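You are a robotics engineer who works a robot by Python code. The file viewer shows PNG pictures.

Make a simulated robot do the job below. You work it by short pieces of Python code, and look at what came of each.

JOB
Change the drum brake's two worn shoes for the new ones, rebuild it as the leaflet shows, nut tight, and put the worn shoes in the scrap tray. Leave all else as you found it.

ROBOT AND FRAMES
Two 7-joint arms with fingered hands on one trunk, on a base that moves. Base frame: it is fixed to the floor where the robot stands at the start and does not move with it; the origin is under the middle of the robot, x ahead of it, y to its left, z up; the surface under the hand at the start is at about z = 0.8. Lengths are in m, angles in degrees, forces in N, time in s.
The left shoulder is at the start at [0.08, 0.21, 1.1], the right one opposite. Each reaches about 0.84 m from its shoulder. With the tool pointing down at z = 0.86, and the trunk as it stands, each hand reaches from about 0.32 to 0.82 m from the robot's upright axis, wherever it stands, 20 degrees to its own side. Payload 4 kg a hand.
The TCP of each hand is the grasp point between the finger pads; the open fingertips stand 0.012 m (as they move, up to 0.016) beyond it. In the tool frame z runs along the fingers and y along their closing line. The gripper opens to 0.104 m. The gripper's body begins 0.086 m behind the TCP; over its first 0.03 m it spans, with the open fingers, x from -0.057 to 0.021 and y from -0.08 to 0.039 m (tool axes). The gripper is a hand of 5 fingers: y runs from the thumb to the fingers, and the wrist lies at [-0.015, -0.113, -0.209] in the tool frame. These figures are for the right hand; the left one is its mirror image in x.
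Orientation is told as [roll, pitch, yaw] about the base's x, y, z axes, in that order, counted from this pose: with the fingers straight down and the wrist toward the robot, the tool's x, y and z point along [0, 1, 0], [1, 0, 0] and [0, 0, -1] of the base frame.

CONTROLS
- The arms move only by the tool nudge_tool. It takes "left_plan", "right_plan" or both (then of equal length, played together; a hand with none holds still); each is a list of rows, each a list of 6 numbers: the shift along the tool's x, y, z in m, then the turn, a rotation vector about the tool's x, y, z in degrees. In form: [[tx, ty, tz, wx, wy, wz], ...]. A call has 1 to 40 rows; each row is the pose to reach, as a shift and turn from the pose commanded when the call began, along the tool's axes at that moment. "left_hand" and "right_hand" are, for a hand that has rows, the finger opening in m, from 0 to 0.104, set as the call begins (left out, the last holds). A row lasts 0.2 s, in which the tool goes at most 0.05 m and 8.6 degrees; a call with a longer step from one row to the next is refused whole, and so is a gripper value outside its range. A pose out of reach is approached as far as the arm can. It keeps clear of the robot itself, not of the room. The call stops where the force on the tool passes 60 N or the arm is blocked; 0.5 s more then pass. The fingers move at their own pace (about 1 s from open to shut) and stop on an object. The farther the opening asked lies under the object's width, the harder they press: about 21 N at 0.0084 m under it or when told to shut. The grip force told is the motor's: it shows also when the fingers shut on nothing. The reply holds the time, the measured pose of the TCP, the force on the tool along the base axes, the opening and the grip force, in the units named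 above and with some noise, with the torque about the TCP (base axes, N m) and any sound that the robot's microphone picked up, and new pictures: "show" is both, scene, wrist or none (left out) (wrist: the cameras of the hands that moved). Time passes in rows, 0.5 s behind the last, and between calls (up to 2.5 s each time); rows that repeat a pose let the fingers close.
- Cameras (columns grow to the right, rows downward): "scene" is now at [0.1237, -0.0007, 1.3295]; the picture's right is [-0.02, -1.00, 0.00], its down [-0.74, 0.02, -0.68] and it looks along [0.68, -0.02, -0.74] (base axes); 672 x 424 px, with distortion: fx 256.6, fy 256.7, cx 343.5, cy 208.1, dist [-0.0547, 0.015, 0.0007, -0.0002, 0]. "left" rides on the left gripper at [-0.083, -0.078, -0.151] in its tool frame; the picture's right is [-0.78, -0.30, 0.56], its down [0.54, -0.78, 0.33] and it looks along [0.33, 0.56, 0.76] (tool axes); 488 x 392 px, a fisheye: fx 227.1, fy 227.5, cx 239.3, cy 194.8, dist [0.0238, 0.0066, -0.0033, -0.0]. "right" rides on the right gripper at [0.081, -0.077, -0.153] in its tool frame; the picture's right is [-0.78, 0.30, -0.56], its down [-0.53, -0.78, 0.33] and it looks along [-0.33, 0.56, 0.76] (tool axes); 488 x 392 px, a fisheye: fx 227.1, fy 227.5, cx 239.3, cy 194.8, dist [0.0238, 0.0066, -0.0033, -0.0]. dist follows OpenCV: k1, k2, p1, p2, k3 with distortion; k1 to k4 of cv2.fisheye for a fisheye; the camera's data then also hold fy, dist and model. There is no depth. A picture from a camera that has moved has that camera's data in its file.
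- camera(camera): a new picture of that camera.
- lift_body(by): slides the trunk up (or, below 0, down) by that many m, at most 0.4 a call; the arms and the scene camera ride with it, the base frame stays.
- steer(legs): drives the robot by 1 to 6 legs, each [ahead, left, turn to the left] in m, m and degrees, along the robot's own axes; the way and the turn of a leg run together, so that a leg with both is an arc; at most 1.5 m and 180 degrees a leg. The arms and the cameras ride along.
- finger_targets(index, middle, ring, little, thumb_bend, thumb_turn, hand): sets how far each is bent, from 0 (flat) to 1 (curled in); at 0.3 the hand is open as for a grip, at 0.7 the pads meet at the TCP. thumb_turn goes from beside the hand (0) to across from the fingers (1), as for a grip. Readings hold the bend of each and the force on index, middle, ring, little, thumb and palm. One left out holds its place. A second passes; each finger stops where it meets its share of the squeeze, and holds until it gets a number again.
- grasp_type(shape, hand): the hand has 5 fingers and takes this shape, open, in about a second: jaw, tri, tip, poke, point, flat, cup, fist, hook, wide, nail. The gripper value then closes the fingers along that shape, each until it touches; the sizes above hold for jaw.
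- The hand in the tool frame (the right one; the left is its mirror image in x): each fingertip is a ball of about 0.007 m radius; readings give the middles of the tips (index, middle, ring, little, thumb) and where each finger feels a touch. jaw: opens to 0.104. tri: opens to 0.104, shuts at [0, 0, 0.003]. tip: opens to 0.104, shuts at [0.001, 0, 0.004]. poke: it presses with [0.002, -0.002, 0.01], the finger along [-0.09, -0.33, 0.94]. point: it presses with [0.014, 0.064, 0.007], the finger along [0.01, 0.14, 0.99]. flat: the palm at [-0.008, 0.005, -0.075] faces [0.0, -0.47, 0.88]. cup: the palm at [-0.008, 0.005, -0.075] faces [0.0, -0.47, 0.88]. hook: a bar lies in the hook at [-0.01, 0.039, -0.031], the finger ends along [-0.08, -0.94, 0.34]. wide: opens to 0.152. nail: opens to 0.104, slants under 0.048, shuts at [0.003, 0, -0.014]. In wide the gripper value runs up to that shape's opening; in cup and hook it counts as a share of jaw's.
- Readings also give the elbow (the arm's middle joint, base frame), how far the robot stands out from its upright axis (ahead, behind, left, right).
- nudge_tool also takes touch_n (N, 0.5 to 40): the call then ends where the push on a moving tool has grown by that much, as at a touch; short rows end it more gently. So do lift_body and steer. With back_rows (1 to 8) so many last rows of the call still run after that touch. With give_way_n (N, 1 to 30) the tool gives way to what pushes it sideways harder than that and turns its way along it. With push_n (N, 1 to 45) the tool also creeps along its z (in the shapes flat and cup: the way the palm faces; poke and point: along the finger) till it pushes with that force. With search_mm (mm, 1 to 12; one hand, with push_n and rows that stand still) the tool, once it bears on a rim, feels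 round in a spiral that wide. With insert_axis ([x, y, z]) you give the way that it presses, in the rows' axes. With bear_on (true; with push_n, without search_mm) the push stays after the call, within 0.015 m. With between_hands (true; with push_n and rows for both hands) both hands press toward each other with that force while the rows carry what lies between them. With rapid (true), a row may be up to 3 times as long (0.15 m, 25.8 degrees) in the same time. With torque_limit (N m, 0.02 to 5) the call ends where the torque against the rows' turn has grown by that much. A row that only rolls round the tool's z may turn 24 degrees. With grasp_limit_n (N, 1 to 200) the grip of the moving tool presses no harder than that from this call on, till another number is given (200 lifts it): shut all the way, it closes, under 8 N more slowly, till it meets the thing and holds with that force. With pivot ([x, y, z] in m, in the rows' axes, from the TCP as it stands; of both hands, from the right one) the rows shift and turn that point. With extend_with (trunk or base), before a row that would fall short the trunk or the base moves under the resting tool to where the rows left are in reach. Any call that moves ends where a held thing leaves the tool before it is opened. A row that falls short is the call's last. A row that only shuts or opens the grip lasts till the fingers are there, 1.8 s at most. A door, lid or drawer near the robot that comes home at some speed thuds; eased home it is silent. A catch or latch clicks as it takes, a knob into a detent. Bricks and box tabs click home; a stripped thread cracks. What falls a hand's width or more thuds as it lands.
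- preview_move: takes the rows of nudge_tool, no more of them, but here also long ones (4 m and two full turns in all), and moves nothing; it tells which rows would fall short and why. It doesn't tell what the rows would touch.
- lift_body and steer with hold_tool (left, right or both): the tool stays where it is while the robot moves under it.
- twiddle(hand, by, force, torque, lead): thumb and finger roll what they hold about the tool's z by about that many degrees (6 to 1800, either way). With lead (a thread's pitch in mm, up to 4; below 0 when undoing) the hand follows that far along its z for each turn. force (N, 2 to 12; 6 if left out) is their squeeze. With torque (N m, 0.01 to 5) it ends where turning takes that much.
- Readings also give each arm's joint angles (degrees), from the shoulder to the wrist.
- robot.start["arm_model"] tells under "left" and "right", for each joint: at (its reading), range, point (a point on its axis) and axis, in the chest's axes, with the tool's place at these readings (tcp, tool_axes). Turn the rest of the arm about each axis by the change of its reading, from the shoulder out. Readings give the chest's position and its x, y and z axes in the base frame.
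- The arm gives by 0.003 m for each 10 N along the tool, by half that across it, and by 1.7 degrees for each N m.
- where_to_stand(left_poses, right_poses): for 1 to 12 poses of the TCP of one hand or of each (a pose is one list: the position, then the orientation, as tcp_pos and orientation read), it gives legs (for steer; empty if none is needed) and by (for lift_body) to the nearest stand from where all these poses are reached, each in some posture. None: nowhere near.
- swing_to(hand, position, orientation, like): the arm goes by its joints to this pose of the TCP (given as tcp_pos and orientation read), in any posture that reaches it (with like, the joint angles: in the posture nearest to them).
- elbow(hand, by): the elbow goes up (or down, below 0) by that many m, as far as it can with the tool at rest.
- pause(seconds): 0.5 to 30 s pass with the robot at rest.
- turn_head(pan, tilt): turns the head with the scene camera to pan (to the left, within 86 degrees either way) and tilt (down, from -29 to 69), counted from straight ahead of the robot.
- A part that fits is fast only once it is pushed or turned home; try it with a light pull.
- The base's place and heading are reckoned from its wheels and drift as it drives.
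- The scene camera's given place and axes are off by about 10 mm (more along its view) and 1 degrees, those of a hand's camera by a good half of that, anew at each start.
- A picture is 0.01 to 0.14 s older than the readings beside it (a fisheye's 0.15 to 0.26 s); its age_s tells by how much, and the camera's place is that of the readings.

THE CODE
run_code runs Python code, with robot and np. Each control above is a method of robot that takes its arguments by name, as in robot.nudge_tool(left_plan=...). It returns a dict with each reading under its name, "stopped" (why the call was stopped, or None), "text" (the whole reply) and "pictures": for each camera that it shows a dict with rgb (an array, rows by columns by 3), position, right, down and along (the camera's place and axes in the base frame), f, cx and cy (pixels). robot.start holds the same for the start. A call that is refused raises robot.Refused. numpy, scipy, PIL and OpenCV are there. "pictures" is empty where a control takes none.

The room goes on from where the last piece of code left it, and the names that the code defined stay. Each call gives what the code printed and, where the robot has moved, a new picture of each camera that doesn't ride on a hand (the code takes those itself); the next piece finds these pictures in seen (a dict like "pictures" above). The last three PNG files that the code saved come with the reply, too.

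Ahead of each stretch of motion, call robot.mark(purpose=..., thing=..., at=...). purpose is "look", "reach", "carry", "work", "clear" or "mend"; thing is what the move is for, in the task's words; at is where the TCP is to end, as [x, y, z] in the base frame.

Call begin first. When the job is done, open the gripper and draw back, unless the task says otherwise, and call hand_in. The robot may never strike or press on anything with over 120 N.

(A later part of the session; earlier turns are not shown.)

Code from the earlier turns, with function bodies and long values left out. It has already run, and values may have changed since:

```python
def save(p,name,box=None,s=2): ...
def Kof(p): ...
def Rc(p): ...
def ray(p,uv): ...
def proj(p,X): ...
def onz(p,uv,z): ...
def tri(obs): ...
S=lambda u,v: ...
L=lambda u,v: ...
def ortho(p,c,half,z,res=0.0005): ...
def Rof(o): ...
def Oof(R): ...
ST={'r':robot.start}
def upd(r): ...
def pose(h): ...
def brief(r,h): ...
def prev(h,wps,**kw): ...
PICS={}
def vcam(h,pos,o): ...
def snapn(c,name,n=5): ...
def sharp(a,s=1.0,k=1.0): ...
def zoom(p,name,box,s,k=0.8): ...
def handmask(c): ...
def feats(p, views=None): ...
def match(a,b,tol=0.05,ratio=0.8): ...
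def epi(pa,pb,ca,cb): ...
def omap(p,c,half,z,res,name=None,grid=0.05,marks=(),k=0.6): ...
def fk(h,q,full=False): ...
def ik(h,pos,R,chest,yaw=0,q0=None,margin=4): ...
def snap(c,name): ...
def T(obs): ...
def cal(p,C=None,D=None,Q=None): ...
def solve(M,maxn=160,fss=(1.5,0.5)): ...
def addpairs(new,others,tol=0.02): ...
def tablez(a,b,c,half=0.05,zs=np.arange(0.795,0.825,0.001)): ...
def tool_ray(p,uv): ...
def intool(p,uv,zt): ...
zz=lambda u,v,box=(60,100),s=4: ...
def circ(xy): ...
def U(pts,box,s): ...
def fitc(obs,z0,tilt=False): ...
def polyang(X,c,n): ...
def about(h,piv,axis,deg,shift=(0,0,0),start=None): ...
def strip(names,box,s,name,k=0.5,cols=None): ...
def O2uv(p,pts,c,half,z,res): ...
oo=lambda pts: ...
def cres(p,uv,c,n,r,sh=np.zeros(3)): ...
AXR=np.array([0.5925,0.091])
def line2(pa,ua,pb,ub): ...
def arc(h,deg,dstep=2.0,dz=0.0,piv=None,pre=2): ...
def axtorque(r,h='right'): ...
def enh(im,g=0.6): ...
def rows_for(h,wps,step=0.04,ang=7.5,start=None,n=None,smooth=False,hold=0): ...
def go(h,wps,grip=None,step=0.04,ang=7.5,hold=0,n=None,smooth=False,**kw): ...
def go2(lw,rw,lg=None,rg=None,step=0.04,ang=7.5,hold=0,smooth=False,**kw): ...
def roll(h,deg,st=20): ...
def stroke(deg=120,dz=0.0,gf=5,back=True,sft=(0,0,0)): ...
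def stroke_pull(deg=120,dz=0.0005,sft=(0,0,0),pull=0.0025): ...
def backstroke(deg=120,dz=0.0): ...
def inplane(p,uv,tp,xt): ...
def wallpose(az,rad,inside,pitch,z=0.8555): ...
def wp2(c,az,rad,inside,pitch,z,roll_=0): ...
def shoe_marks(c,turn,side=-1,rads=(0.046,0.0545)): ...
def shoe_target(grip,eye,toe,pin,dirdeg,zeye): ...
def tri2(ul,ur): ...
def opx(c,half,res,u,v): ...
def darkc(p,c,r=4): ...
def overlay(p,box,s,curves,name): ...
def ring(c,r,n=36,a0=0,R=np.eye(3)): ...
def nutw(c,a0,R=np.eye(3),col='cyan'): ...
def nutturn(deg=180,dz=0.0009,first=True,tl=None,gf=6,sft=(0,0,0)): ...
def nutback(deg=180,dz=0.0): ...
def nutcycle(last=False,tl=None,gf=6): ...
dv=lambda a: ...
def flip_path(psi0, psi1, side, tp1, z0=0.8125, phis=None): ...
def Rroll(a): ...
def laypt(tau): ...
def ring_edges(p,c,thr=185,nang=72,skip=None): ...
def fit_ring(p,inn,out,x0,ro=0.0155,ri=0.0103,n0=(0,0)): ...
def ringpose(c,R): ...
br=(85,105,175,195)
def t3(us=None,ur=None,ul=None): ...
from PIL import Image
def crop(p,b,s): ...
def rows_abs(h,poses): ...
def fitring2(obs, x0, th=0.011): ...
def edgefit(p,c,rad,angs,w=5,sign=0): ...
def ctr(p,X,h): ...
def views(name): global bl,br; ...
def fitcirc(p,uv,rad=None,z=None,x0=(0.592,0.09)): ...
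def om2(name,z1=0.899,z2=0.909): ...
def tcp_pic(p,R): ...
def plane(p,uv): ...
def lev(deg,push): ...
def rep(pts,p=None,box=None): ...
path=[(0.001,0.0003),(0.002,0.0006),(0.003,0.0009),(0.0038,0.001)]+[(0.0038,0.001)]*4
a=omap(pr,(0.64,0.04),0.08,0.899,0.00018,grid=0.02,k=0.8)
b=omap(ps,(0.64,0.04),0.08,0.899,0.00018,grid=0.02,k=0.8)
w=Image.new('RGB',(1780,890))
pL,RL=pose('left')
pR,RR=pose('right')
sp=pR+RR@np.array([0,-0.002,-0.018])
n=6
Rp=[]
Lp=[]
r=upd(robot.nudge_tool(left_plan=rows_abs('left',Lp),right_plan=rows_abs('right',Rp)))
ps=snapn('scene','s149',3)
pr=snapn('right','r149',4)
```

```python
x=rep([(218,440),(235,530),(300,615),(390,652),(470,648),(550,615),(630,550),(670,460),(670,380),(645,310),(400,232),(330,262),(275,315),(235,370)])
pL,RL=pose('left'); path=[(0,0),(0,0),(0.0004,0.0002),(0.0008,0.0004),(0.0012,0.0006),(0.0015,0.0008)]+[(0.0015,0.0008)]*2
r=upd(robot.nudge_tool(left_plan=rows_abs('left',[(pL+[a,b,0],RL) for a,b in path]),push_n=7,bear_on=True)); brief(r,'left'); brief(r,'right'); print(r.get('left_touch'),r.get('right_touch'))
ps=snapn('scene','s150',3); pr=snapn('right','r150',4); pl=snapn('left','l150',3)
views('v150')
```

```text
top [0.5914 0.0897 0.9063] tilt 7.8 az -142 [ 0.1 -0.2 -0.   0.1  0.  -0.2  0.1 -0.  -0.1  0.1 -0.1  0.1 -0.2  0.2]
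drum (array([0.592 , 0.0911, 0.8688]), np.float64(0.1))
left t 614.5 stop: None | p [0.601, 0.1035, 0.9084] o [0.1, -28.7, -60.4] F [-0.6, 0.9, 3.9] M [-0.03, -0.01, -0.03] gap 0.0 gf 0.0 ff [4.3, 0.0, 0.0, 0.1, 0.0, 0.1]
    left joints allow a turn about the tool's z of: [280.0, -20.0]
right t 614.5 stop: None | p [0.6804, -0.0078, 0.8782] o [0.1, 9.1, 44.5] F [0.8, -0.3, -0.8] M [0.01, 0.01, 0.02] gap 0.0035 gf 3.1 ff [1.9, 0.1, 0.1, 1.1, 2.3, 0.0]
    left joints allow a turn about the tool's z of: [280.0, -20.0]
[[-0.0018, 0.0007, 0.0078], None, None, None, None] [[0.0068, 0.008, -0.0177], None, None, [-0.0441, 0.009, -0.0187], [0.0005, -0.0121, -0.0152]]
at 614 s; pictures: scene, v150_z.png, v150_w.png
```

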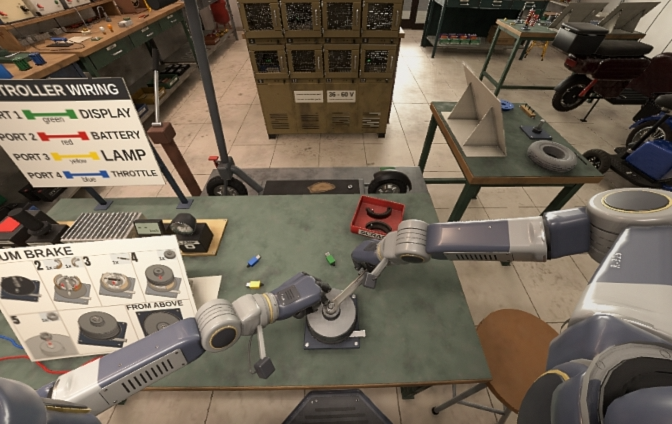

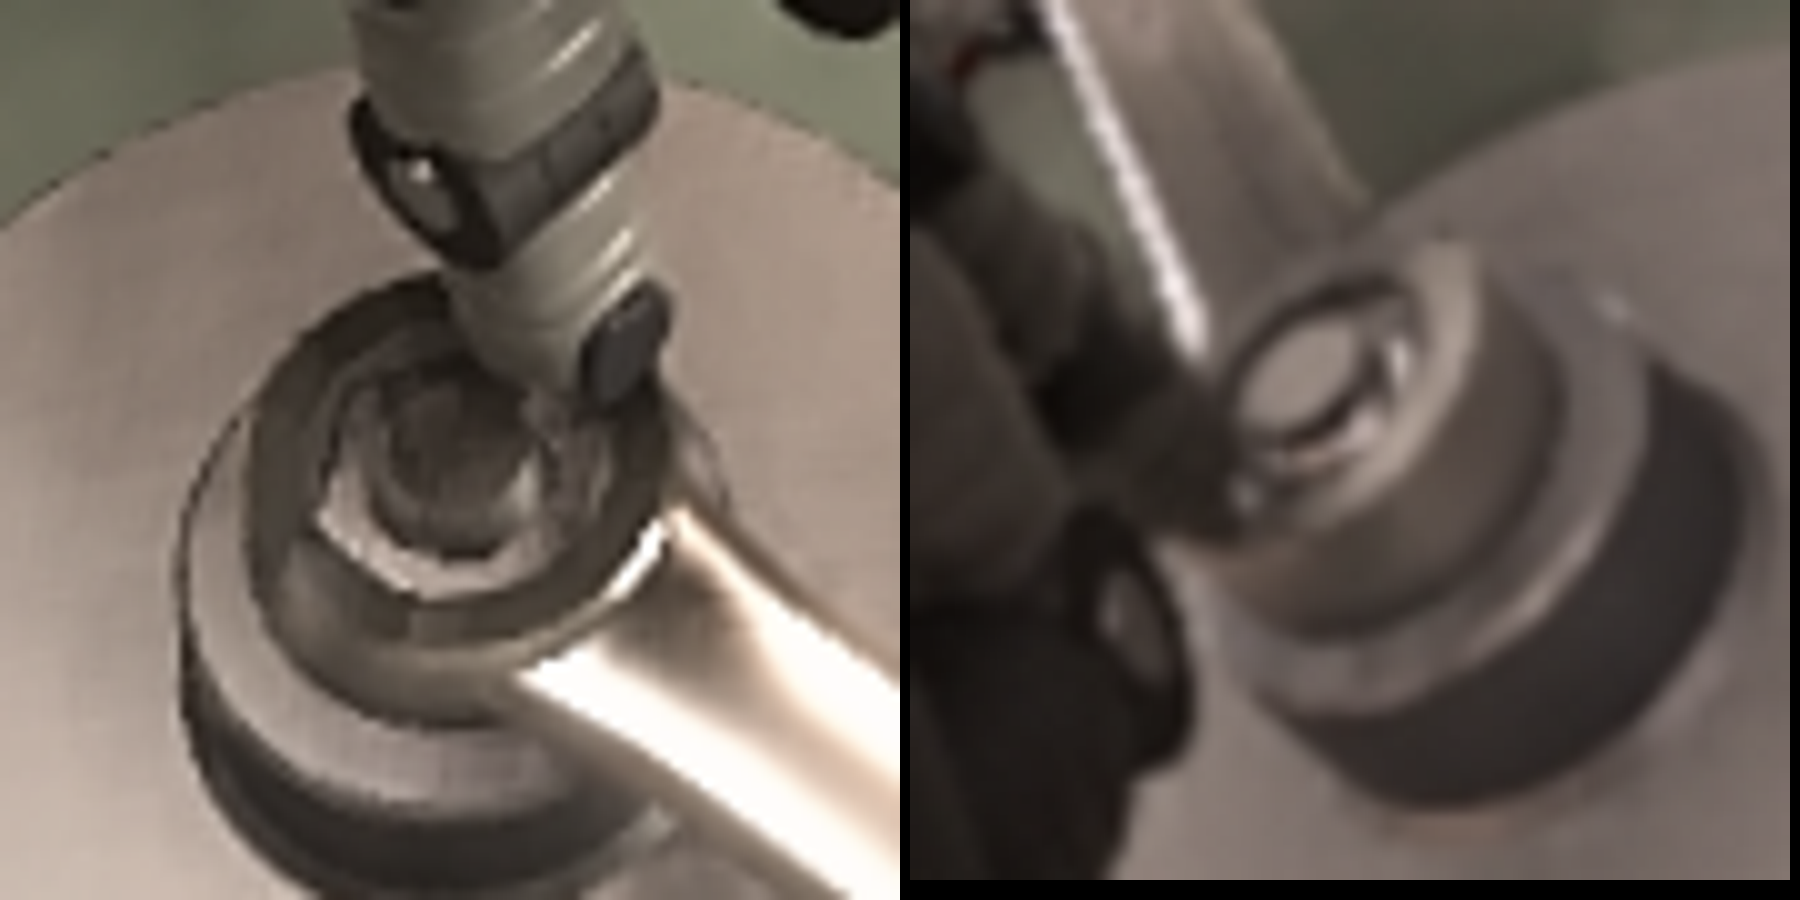

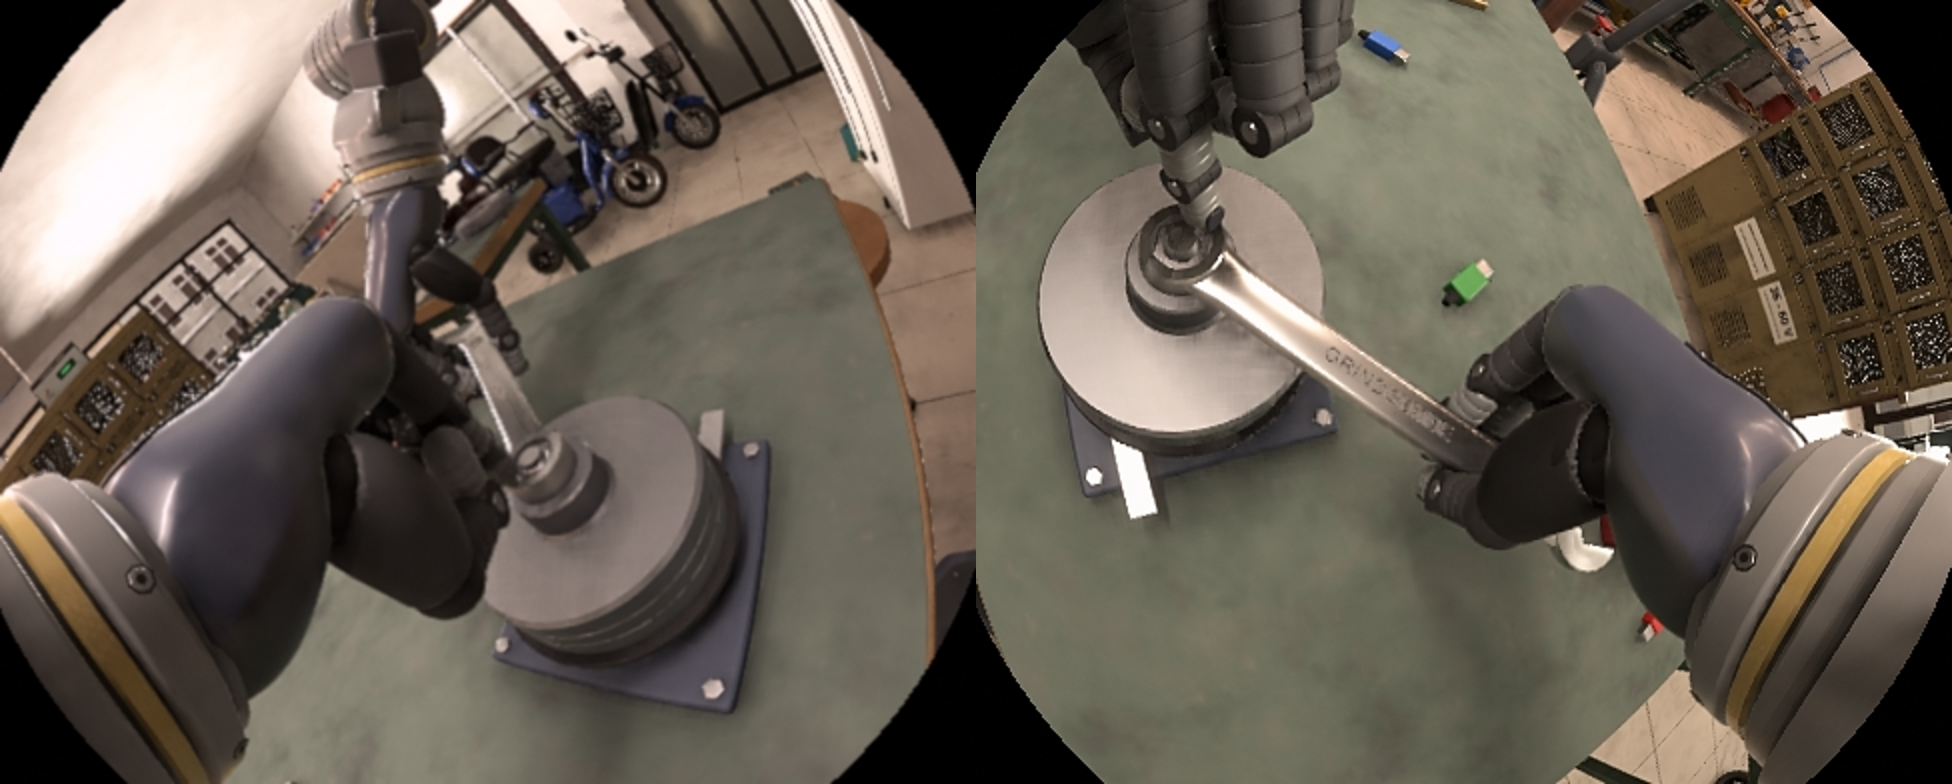

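```python
robot.mark(purpose='work',thing='nut',at=[0.672,-0.015,0.879])
r=upd(robot.nudge_tool(left_plan=[[0]*6]*2,push_n=12,bear_on=True)); brief(r,'left')
pR,RR=pose('right'); sp=pR+RR@np.array([0,-0.002,-0.0165]); print(sp, np.degrees(np.arctan2(sp[1]-0.091,sp[0]-0.5925)))
n=4; Rp=[about('right',sp,np.r_[-dv(-48.5),0],-14*(k+1)/n,start=(pR,RR)) for k in range(n)]
Rp=[about('right',sp,(0,0,1),-2*(k+1)/n,start=Rp[k]) for k in range(n)]
r=upd(robot.nudge_tool(right_plan=rows_abs('right',Rp))); brief(r,'right'); print(r.get('right_touch'))
r=upd(robot.nudge_tool(right_plan=[[0]*6]*3,right_hand=0.0,grasp_limit_n=200)); brief(r,'right'); brief(r,'left'); print(r.get('right_touch'),r['right_fingertips'],r['right_bend'],axtorque(r))
ps=snapn('scene','s151',3); pr=snapn('right','r151',4); pl=snapn('left','l151',3)
views('v151')
```

```text
left t 615.0 stop: None | p [0.6026, 0.103, 0.9076] o [0.2, -28.8, -60.3] F [-0.6, 2.7, 9.3] M [-0.06, -0.01, 0.02] gap 0.0 gf 0.1 ff [10.1, 0.0, 0.0, 0.1, 0.1, 0.1]
    left joints allow a turn about the tool's z of: [280.0, -20.0]
[ 0.6808 -0.0074  0.8948] -48.09821112165614
right t 616.3 stop: None | p [0.6824, -0.0039, 0.8807] o [-0.5, -4.8, 42.8] F [0.7, -1.1, -2.8] M [0.06, 0.09, 0.11] gap 0.003 gf 3.0 ff [1.5, 0.0, 0.1, 2.5, 3.5, 0.0]
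    right joints allow a turn about the tool's z of: [110.0, -30.0]
[[0.0068, 0.0067, -0.0147], None, None, [-0.0441, 0.0083, -0.0149], [-0.0005, -0.0132, -0.0164]]
right t 617.3 stop: None | p [0.6821, -0.0045, 0.8789] o [-0.5, -4.9, 43.0] F [-3.1, -1.5, -1.5] M [0.06, -0.01, 0.24] gap 0.0017 gf 21.1 ff [12.4, 0.0, 0.1, 4.9, 18.2, 0.0]
    right joints allow a turn about the tool's z of: [110.0, -30.0]
left t 617.3 stop: None | p [0.6029, 0.103, 0.9075] o [0.1, -29.0, -60.2] F [-1.2, 3.3, 12.6] M [-0.06, -0.02, 0.02] gap 0.0 gf 0.0 ff [12.1, 0.0, 0.1, 0.0, 0.0, 0.1]
    right joints allow a turn about the tool's z of: [110.0, -30.0]
[[0.0038, 0.0087, -0.0171], None, None, [-0.0444, 0.0098, -0.0169], [0.0001, -0.0119, -0.0187]] [[0.0023, 0.0045, 0.0038], [-0.0106, -0.0007, 0.0007], [-0.0271, 0.0069, -0.001], [-0.0429, 0.0123, -0.0124], [-0.0002, -0.0069, 0.0014]] [0.71, 0.73, 0.71, 0.68, 0.67, 1.0] -0.19
at 617 s; pictures: scene, v151_z.png, v151_w.png
```

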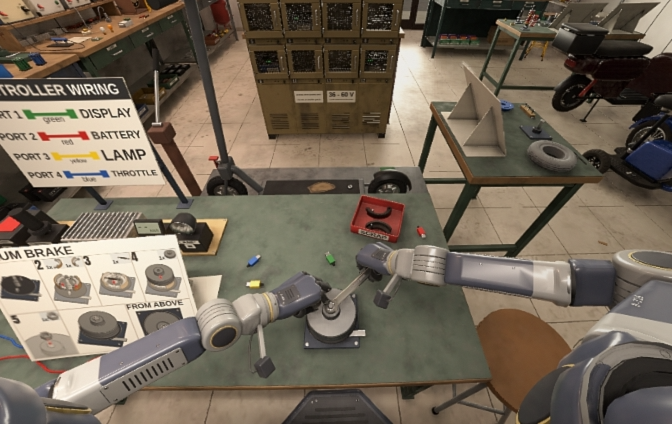

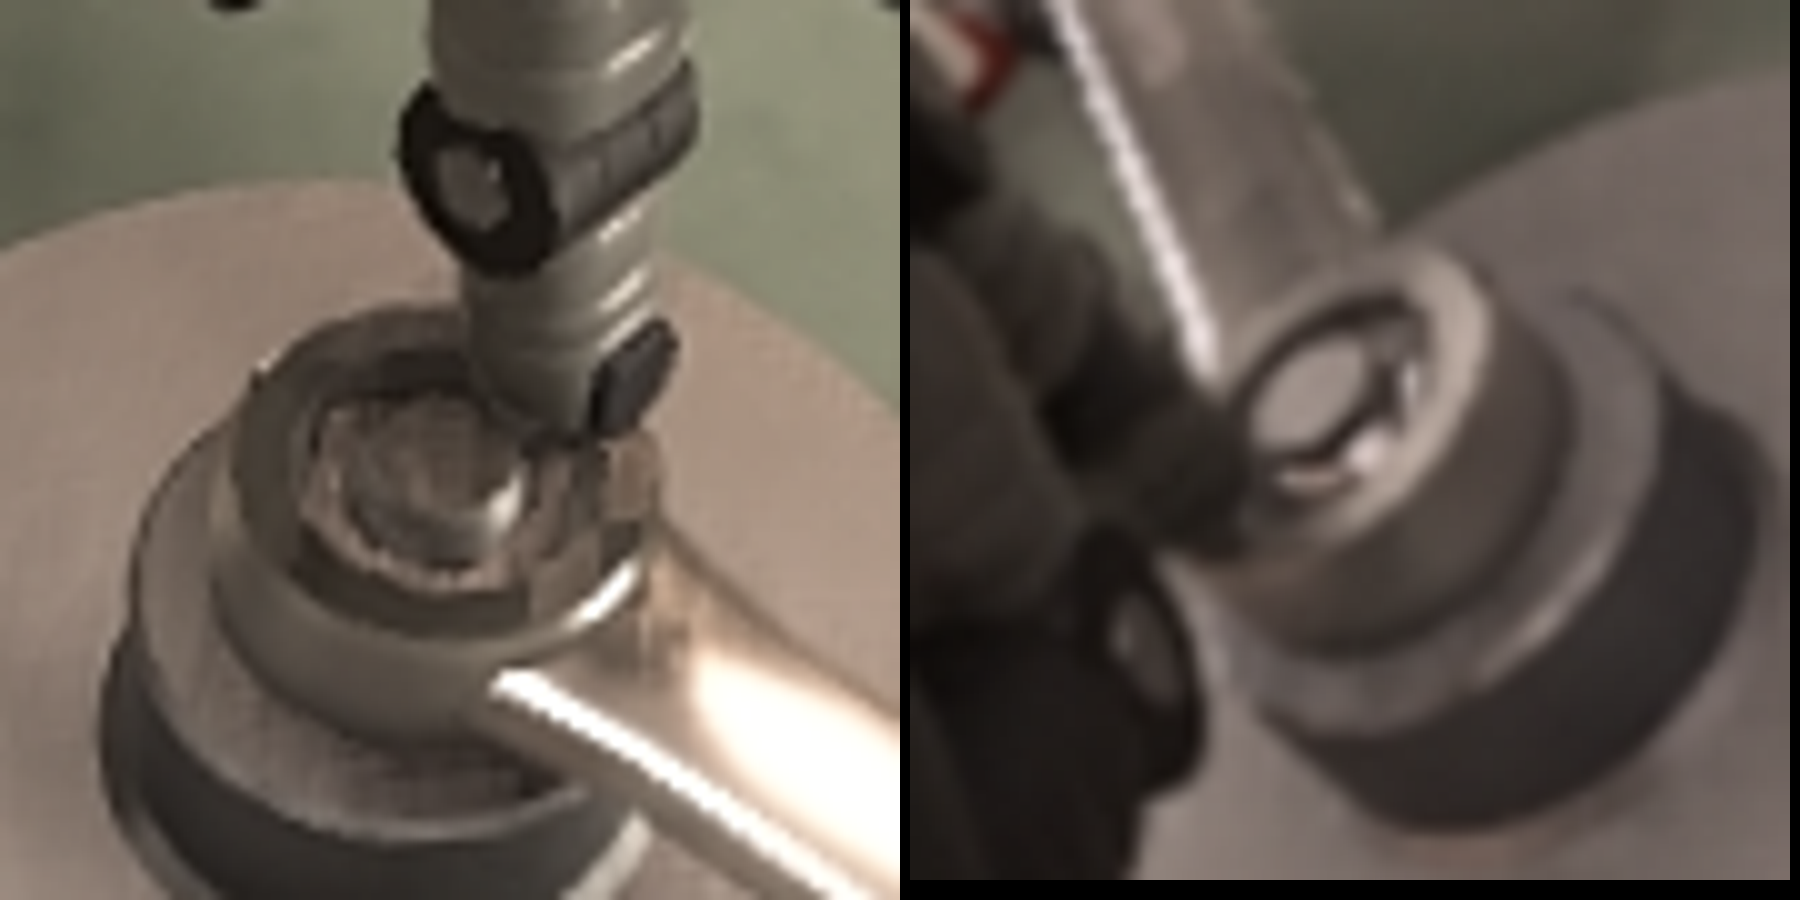

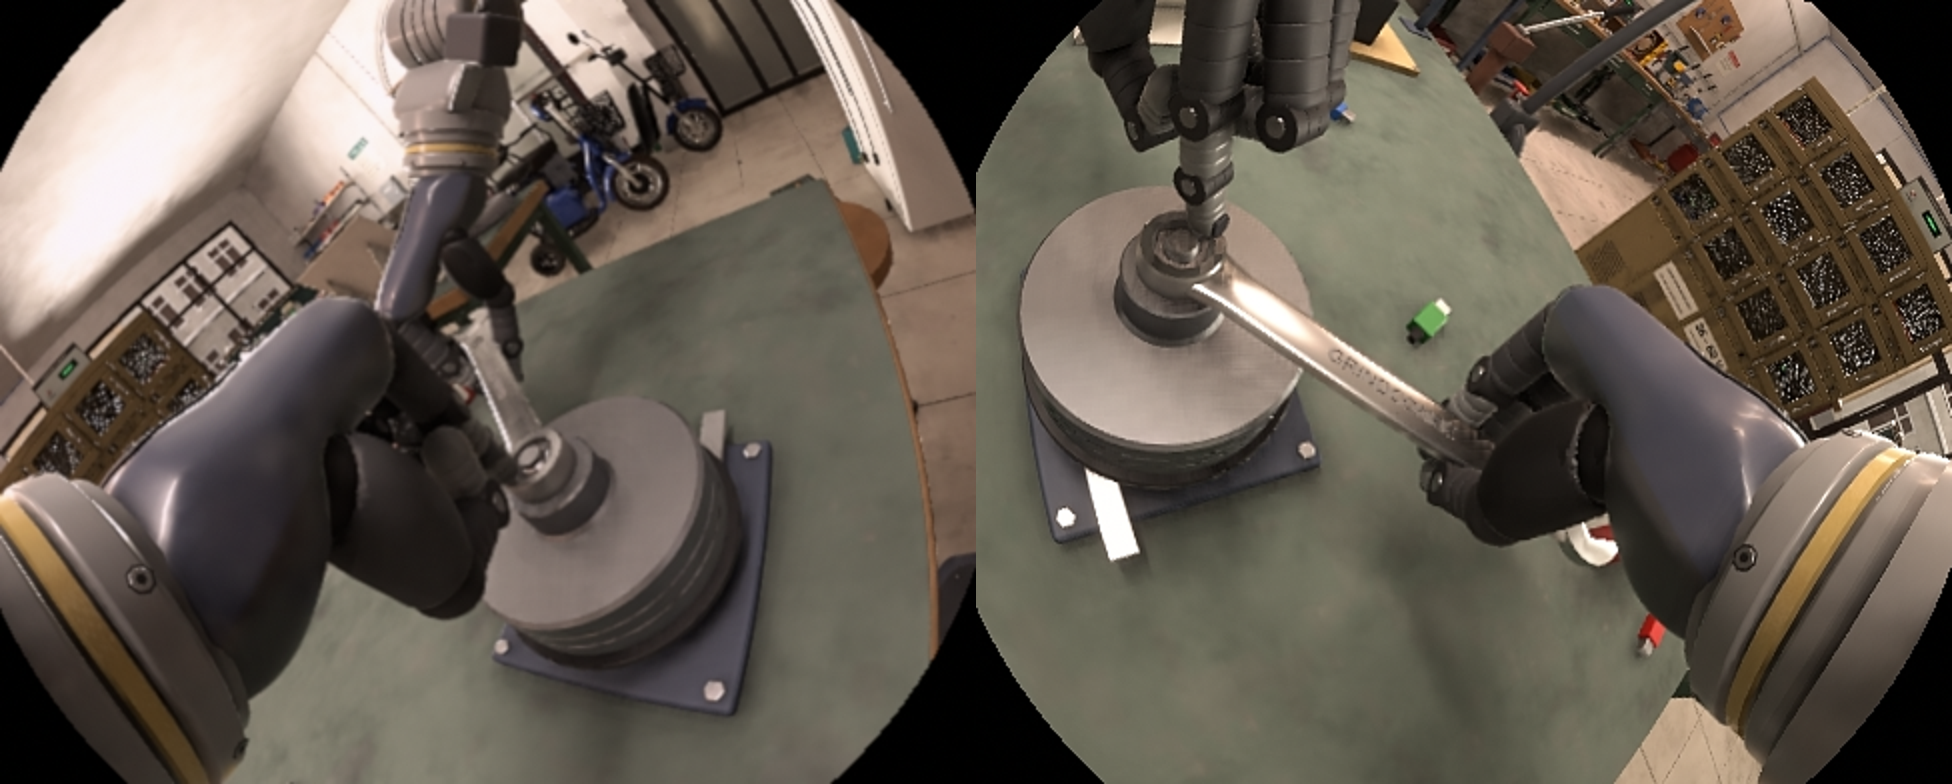

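```python
def haz():
    p_,R_=pose('right'); s=p_+R_@np.array([0,-0.0015,-0.017]); return round(float(np.degrees(np.arctan2(s[1]-AXR[1],s[0]-AXR[0]))),1)
print(haz())
r=upd(robot.nudge_tool(right_plan=arc('right',-10,dstep=1.25),touch_n=25)); brief(r,'right'); brief(r,'left'); print(r.get('right_touch'),r['right_bend'],'T',axtorque(r),'az',haz())
ps=snapn('scene','s152',3); pr=snapn('right','r152',4); pl=snapn('left','l152',3)
views('v152'); om2('o152.png',0.898,0.9015)
```

```text
-48.1
right t 619.4 stop: None | p [0.6667, -0.0184, 0.8804] o [-0.8, -4.7, 32.3] F [2.3, -2.2, -4.9] M [0.0, 0.04, 0.15] gap 0.0017 gf 21.1 ff [14.1, 0.0, 0.1, 6.9, 18.9, 0.0]
    right joints allow a turn about the tool's z of: [100.0, -40.0]
left t 619.4 stop: None | p [0.6031, 0.1022, 0.9089] o [0.0, -29.0, -60.2] F [-1.1, 0.6, 12.3] M [-0.08, -0.03, -0.02] gap 0.0 gf 0.1 ff [12.1, 0.1, 0.0, 0.1, 0.1, 0.1]
    right joints allow a turn about the tool's z of: [100.0, -40.0]
[[0.0108, 0.009, -0.0168], None, None, [-0.0432, 0.0113, -0.0165], [0.0008, -0.0119, -0.0184]] [0.71, 0.73, 0.71, 0.68, 0.67, 1.0] T 0.24 az -57.1
at 619 s; pictures: scene, v152_z.png, v152_w.png, o152.png
```

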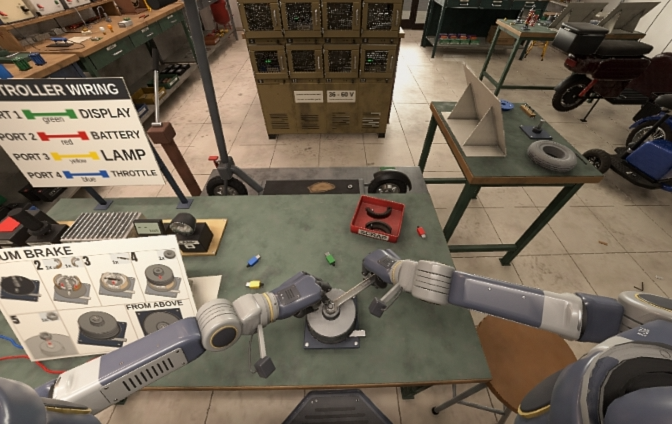

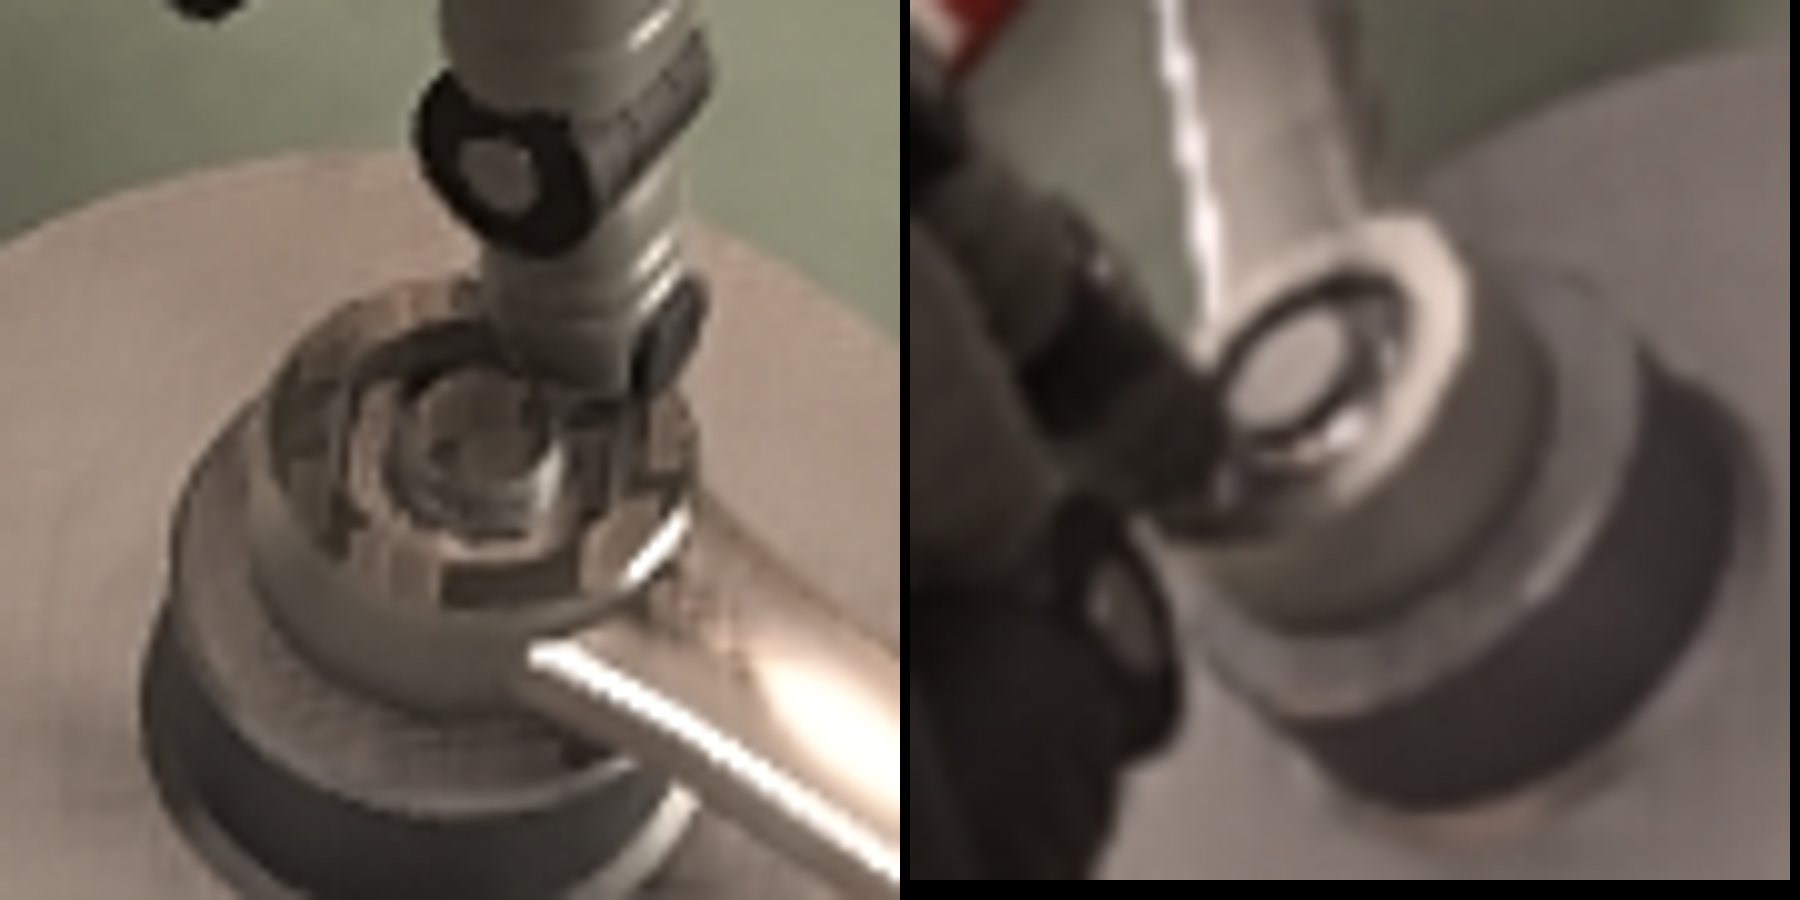

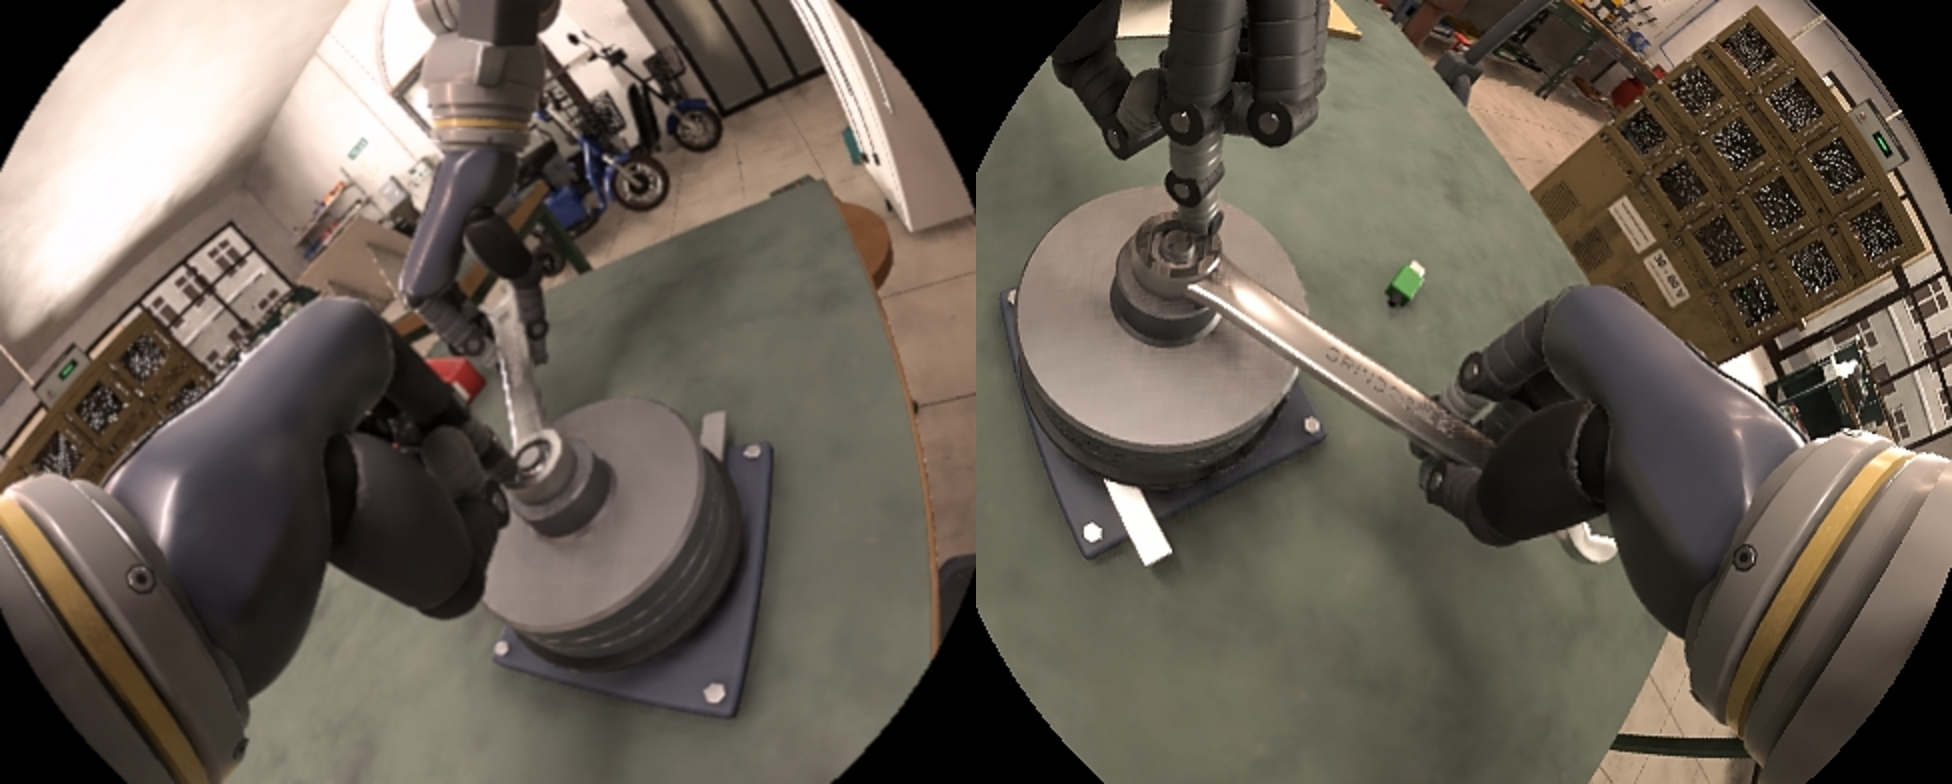

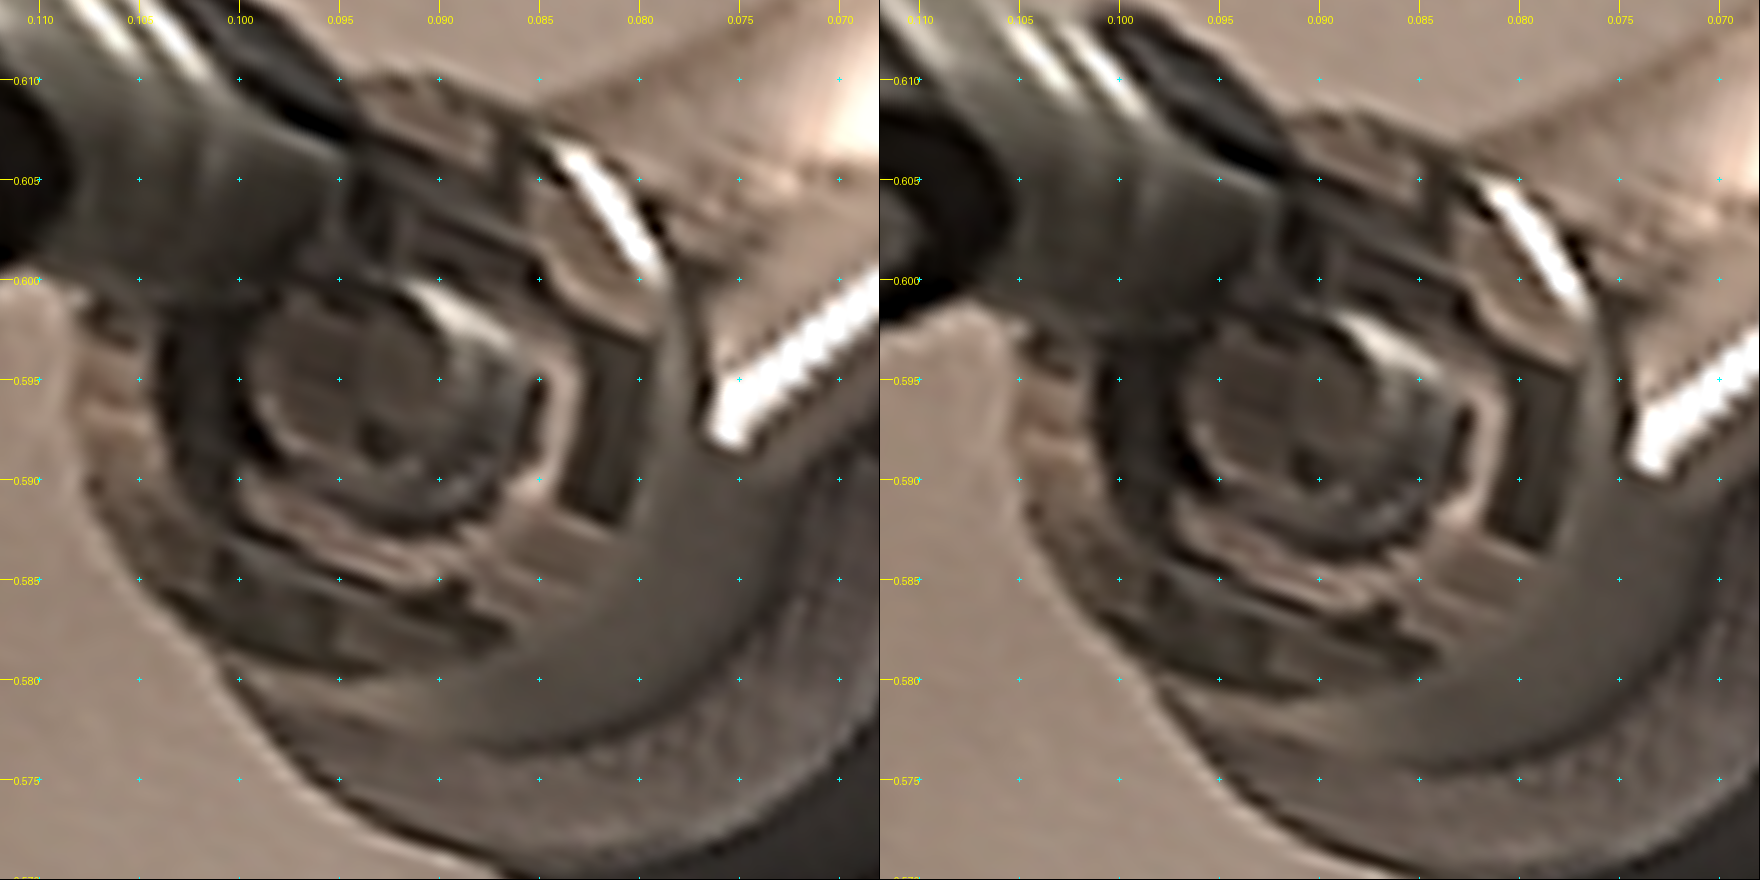

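```python
r=upd(robot.nudge_tool(right_plan=arc('right',-12,dstep=1.5,dz=-0.0025,pre=1),touch_n=22)); brief(r,'right'); brief(r,'left'); print(r.get('right_touch'),r['right_bend'],'T',axtorque(r),'az',haz())
ps=snapn('scene','s153',3); pr=snapn('right','r153',4); pl=snapn('left','l153',3)
views('v153')
```

```text
right t 621.7 stop: None | p [0.6406, -0.0303, 0.8785] o [-0.3, -5.1, 20.9] F [0.5, 3.6, -5.4] M [-0.03, 0.07, 0.2] gap 0.0008 gf 20.8 ff [9.3, 0.1, 0.0, 5.5, 11.2, 0.0]
    right joints allow a turn about the tool's z of: [140.0, -60.0]
left t 621.7 stop: None | p [0.6032, 0.1021, 0.9086] o [0.0, -29.1, -60.3] F [0.0, -0.4, 11.5] M [-0.08, -0.02, -0.05] gap 0.0 gf 0.1 ff [11.3, 0.0, 0.0, 0.1, 0.0, 0.0]
    right joints allow a turn about the tool's z of: [140.0, -60.0]
[[0.0073, 0.0097, -0.0197], None, None, [-0.0447, 0.0124, -0.0208], [0.0008, -0.0117, -0.0219]] [0.71, 0.73, 0.71, 0.69, 0.68, 1.0] T 0.43 az -69.7
at 622 s; pictures: scene, v153_z.png, v153_w.png
```

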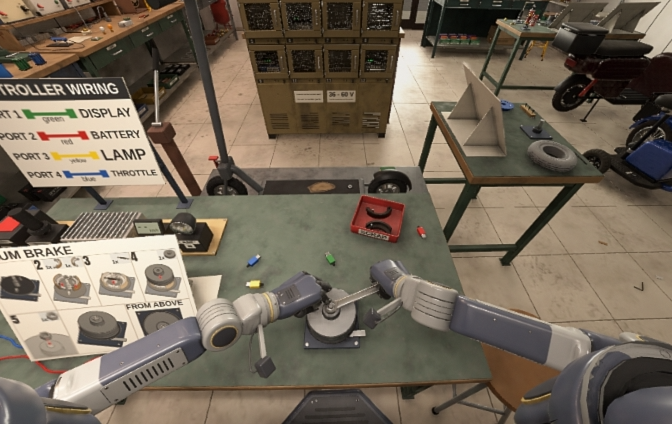

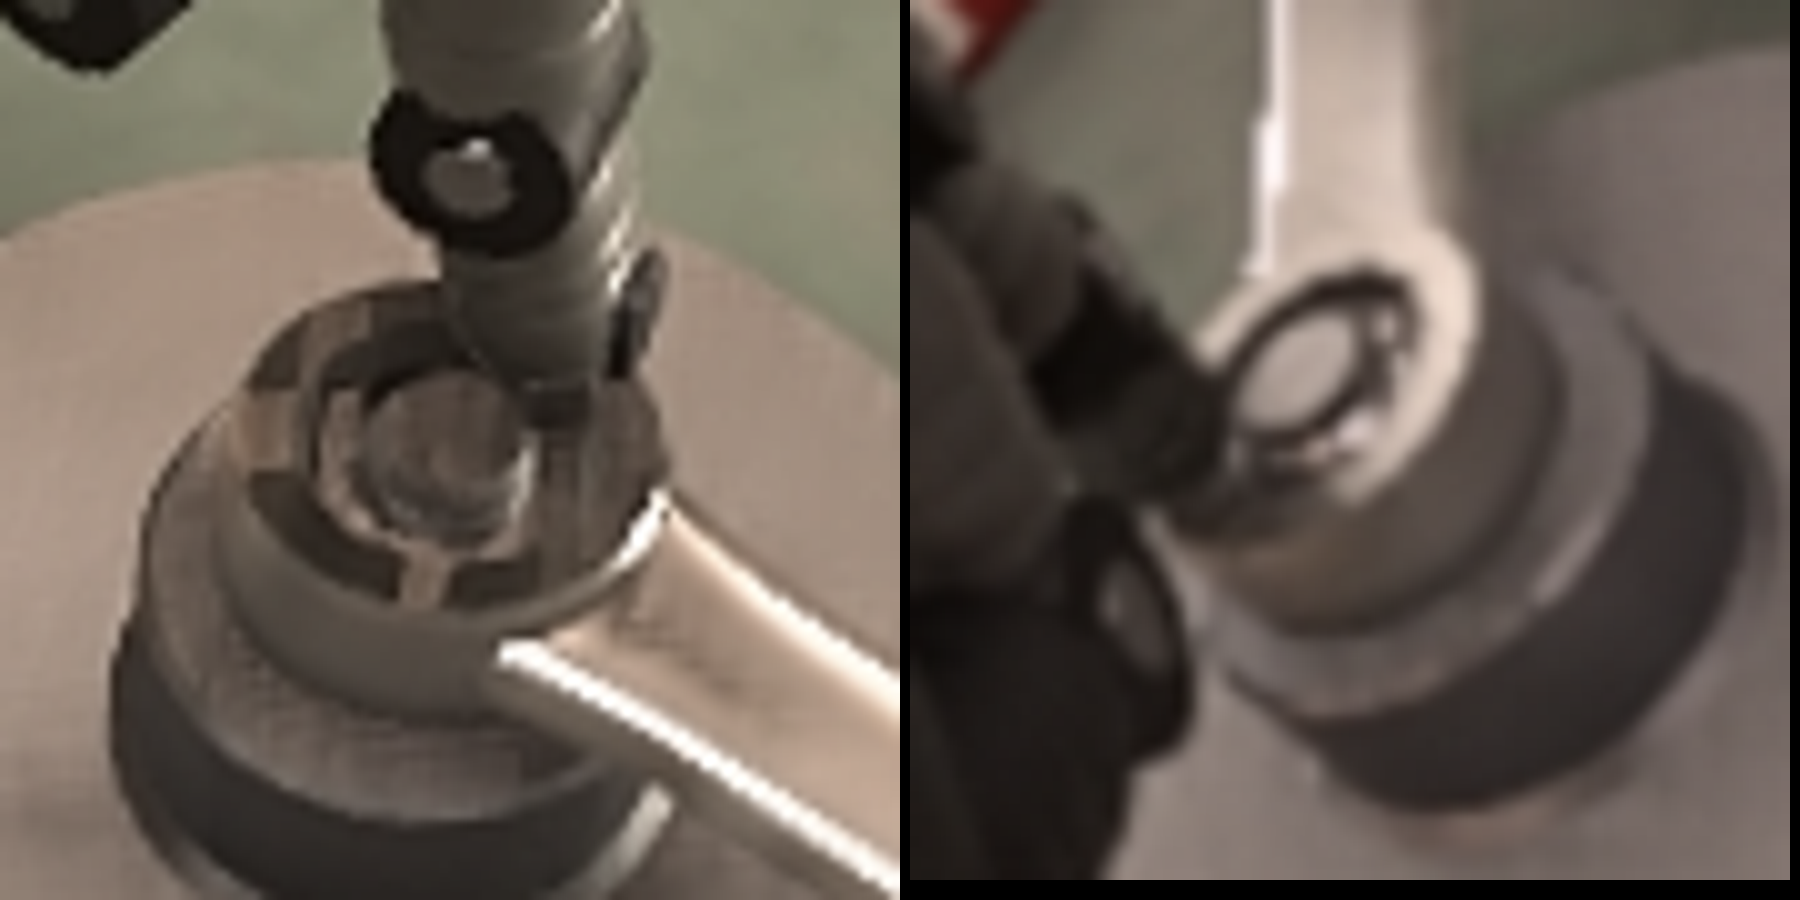

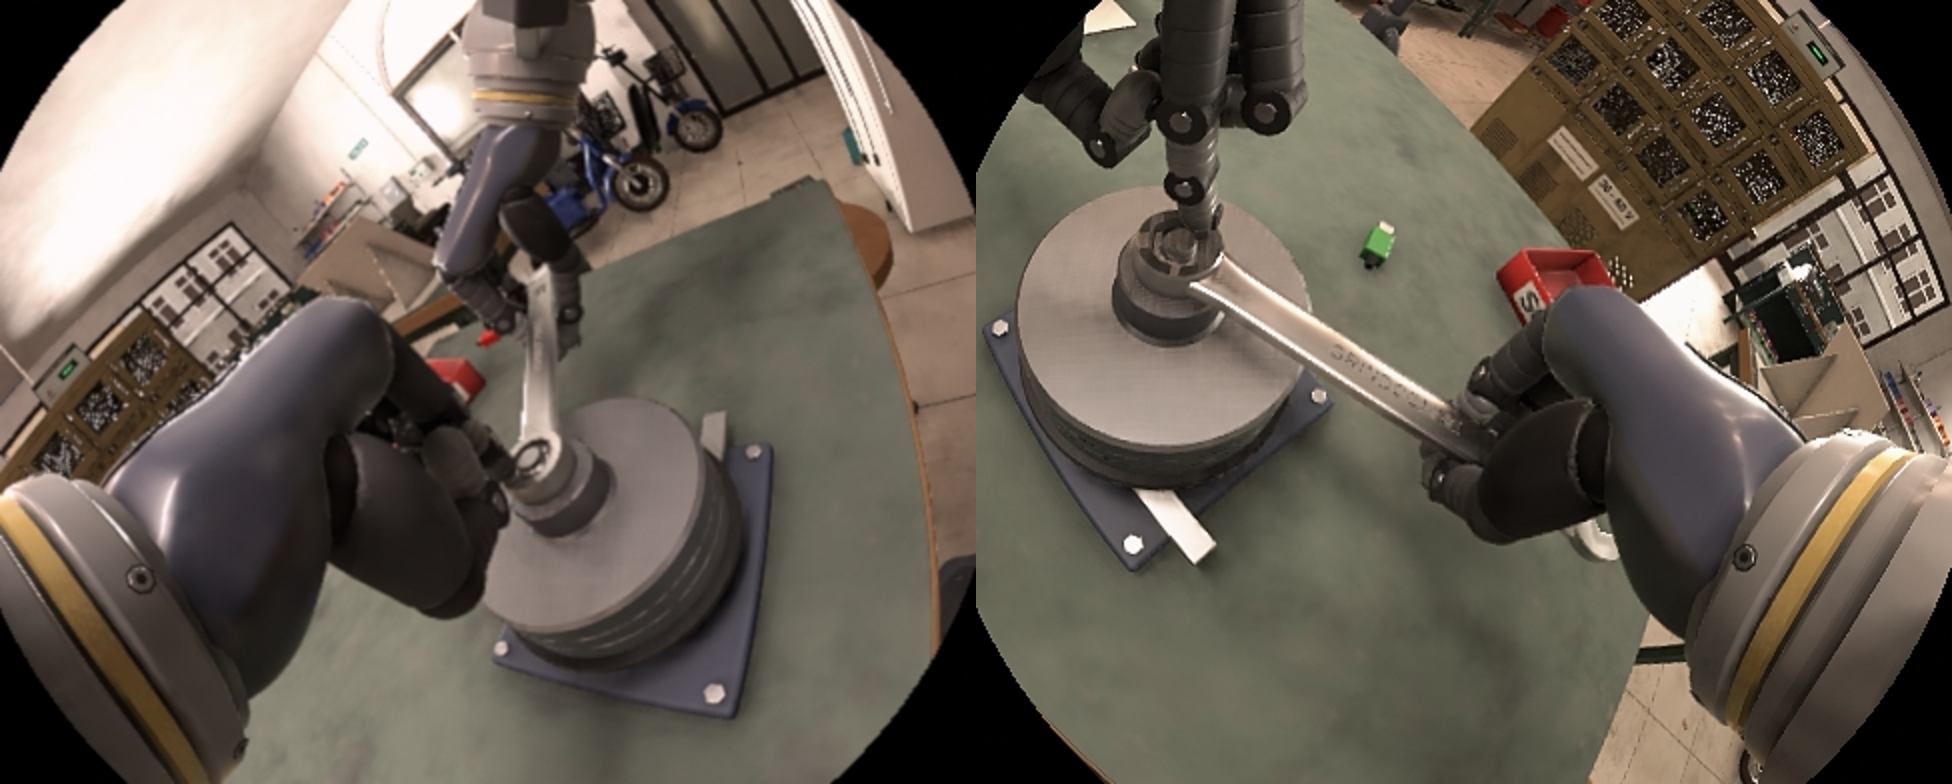

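```python
pr=snapn('right','r153',10); pl=snapn('left','l153',10); ps=snapn('scene','s153',10)
w=Image.new('RGB',(1800,1200))
for i,(k,kl) in enumerate([('r150','l150'),('r152','l152'),('r153','l153')]):
    w.paste(omap(PICS[k],(0.592,0.091),0.018,0.898,0.00006,grid=0.005,k=1.0),(600*i,0)); w.paste(omap(PICS[kl],(0.593,0.092),0.018,0.898,0.00006,grid=0.005,k=1.5),(600*i,600))
w.save('nutang.png')
print(robot.preview_move(right_plan=arc('right',-70,dstep=5))['text'][:300]); print(ST['r']['right_joint angles'],ST['r']['right_elbow'])
```

```text
right hand would fall short: row 13, 14 (row 13: joint 6, 7 at its end (1 is at the shoulder); short by 0.007 m and 3.0 degrees; another posture of the arm reaches the last pose; with extend_with the robot looks for a place from which the rows are in reach)
right fingertips at the last pose, as now 
[72.1, 55.2, -126.5, 118.4, 7.6, -52.2, 55.5] [0.3937, -0.3567, 1.1109]
at 622 s; pictures: scene, nutang.png
```

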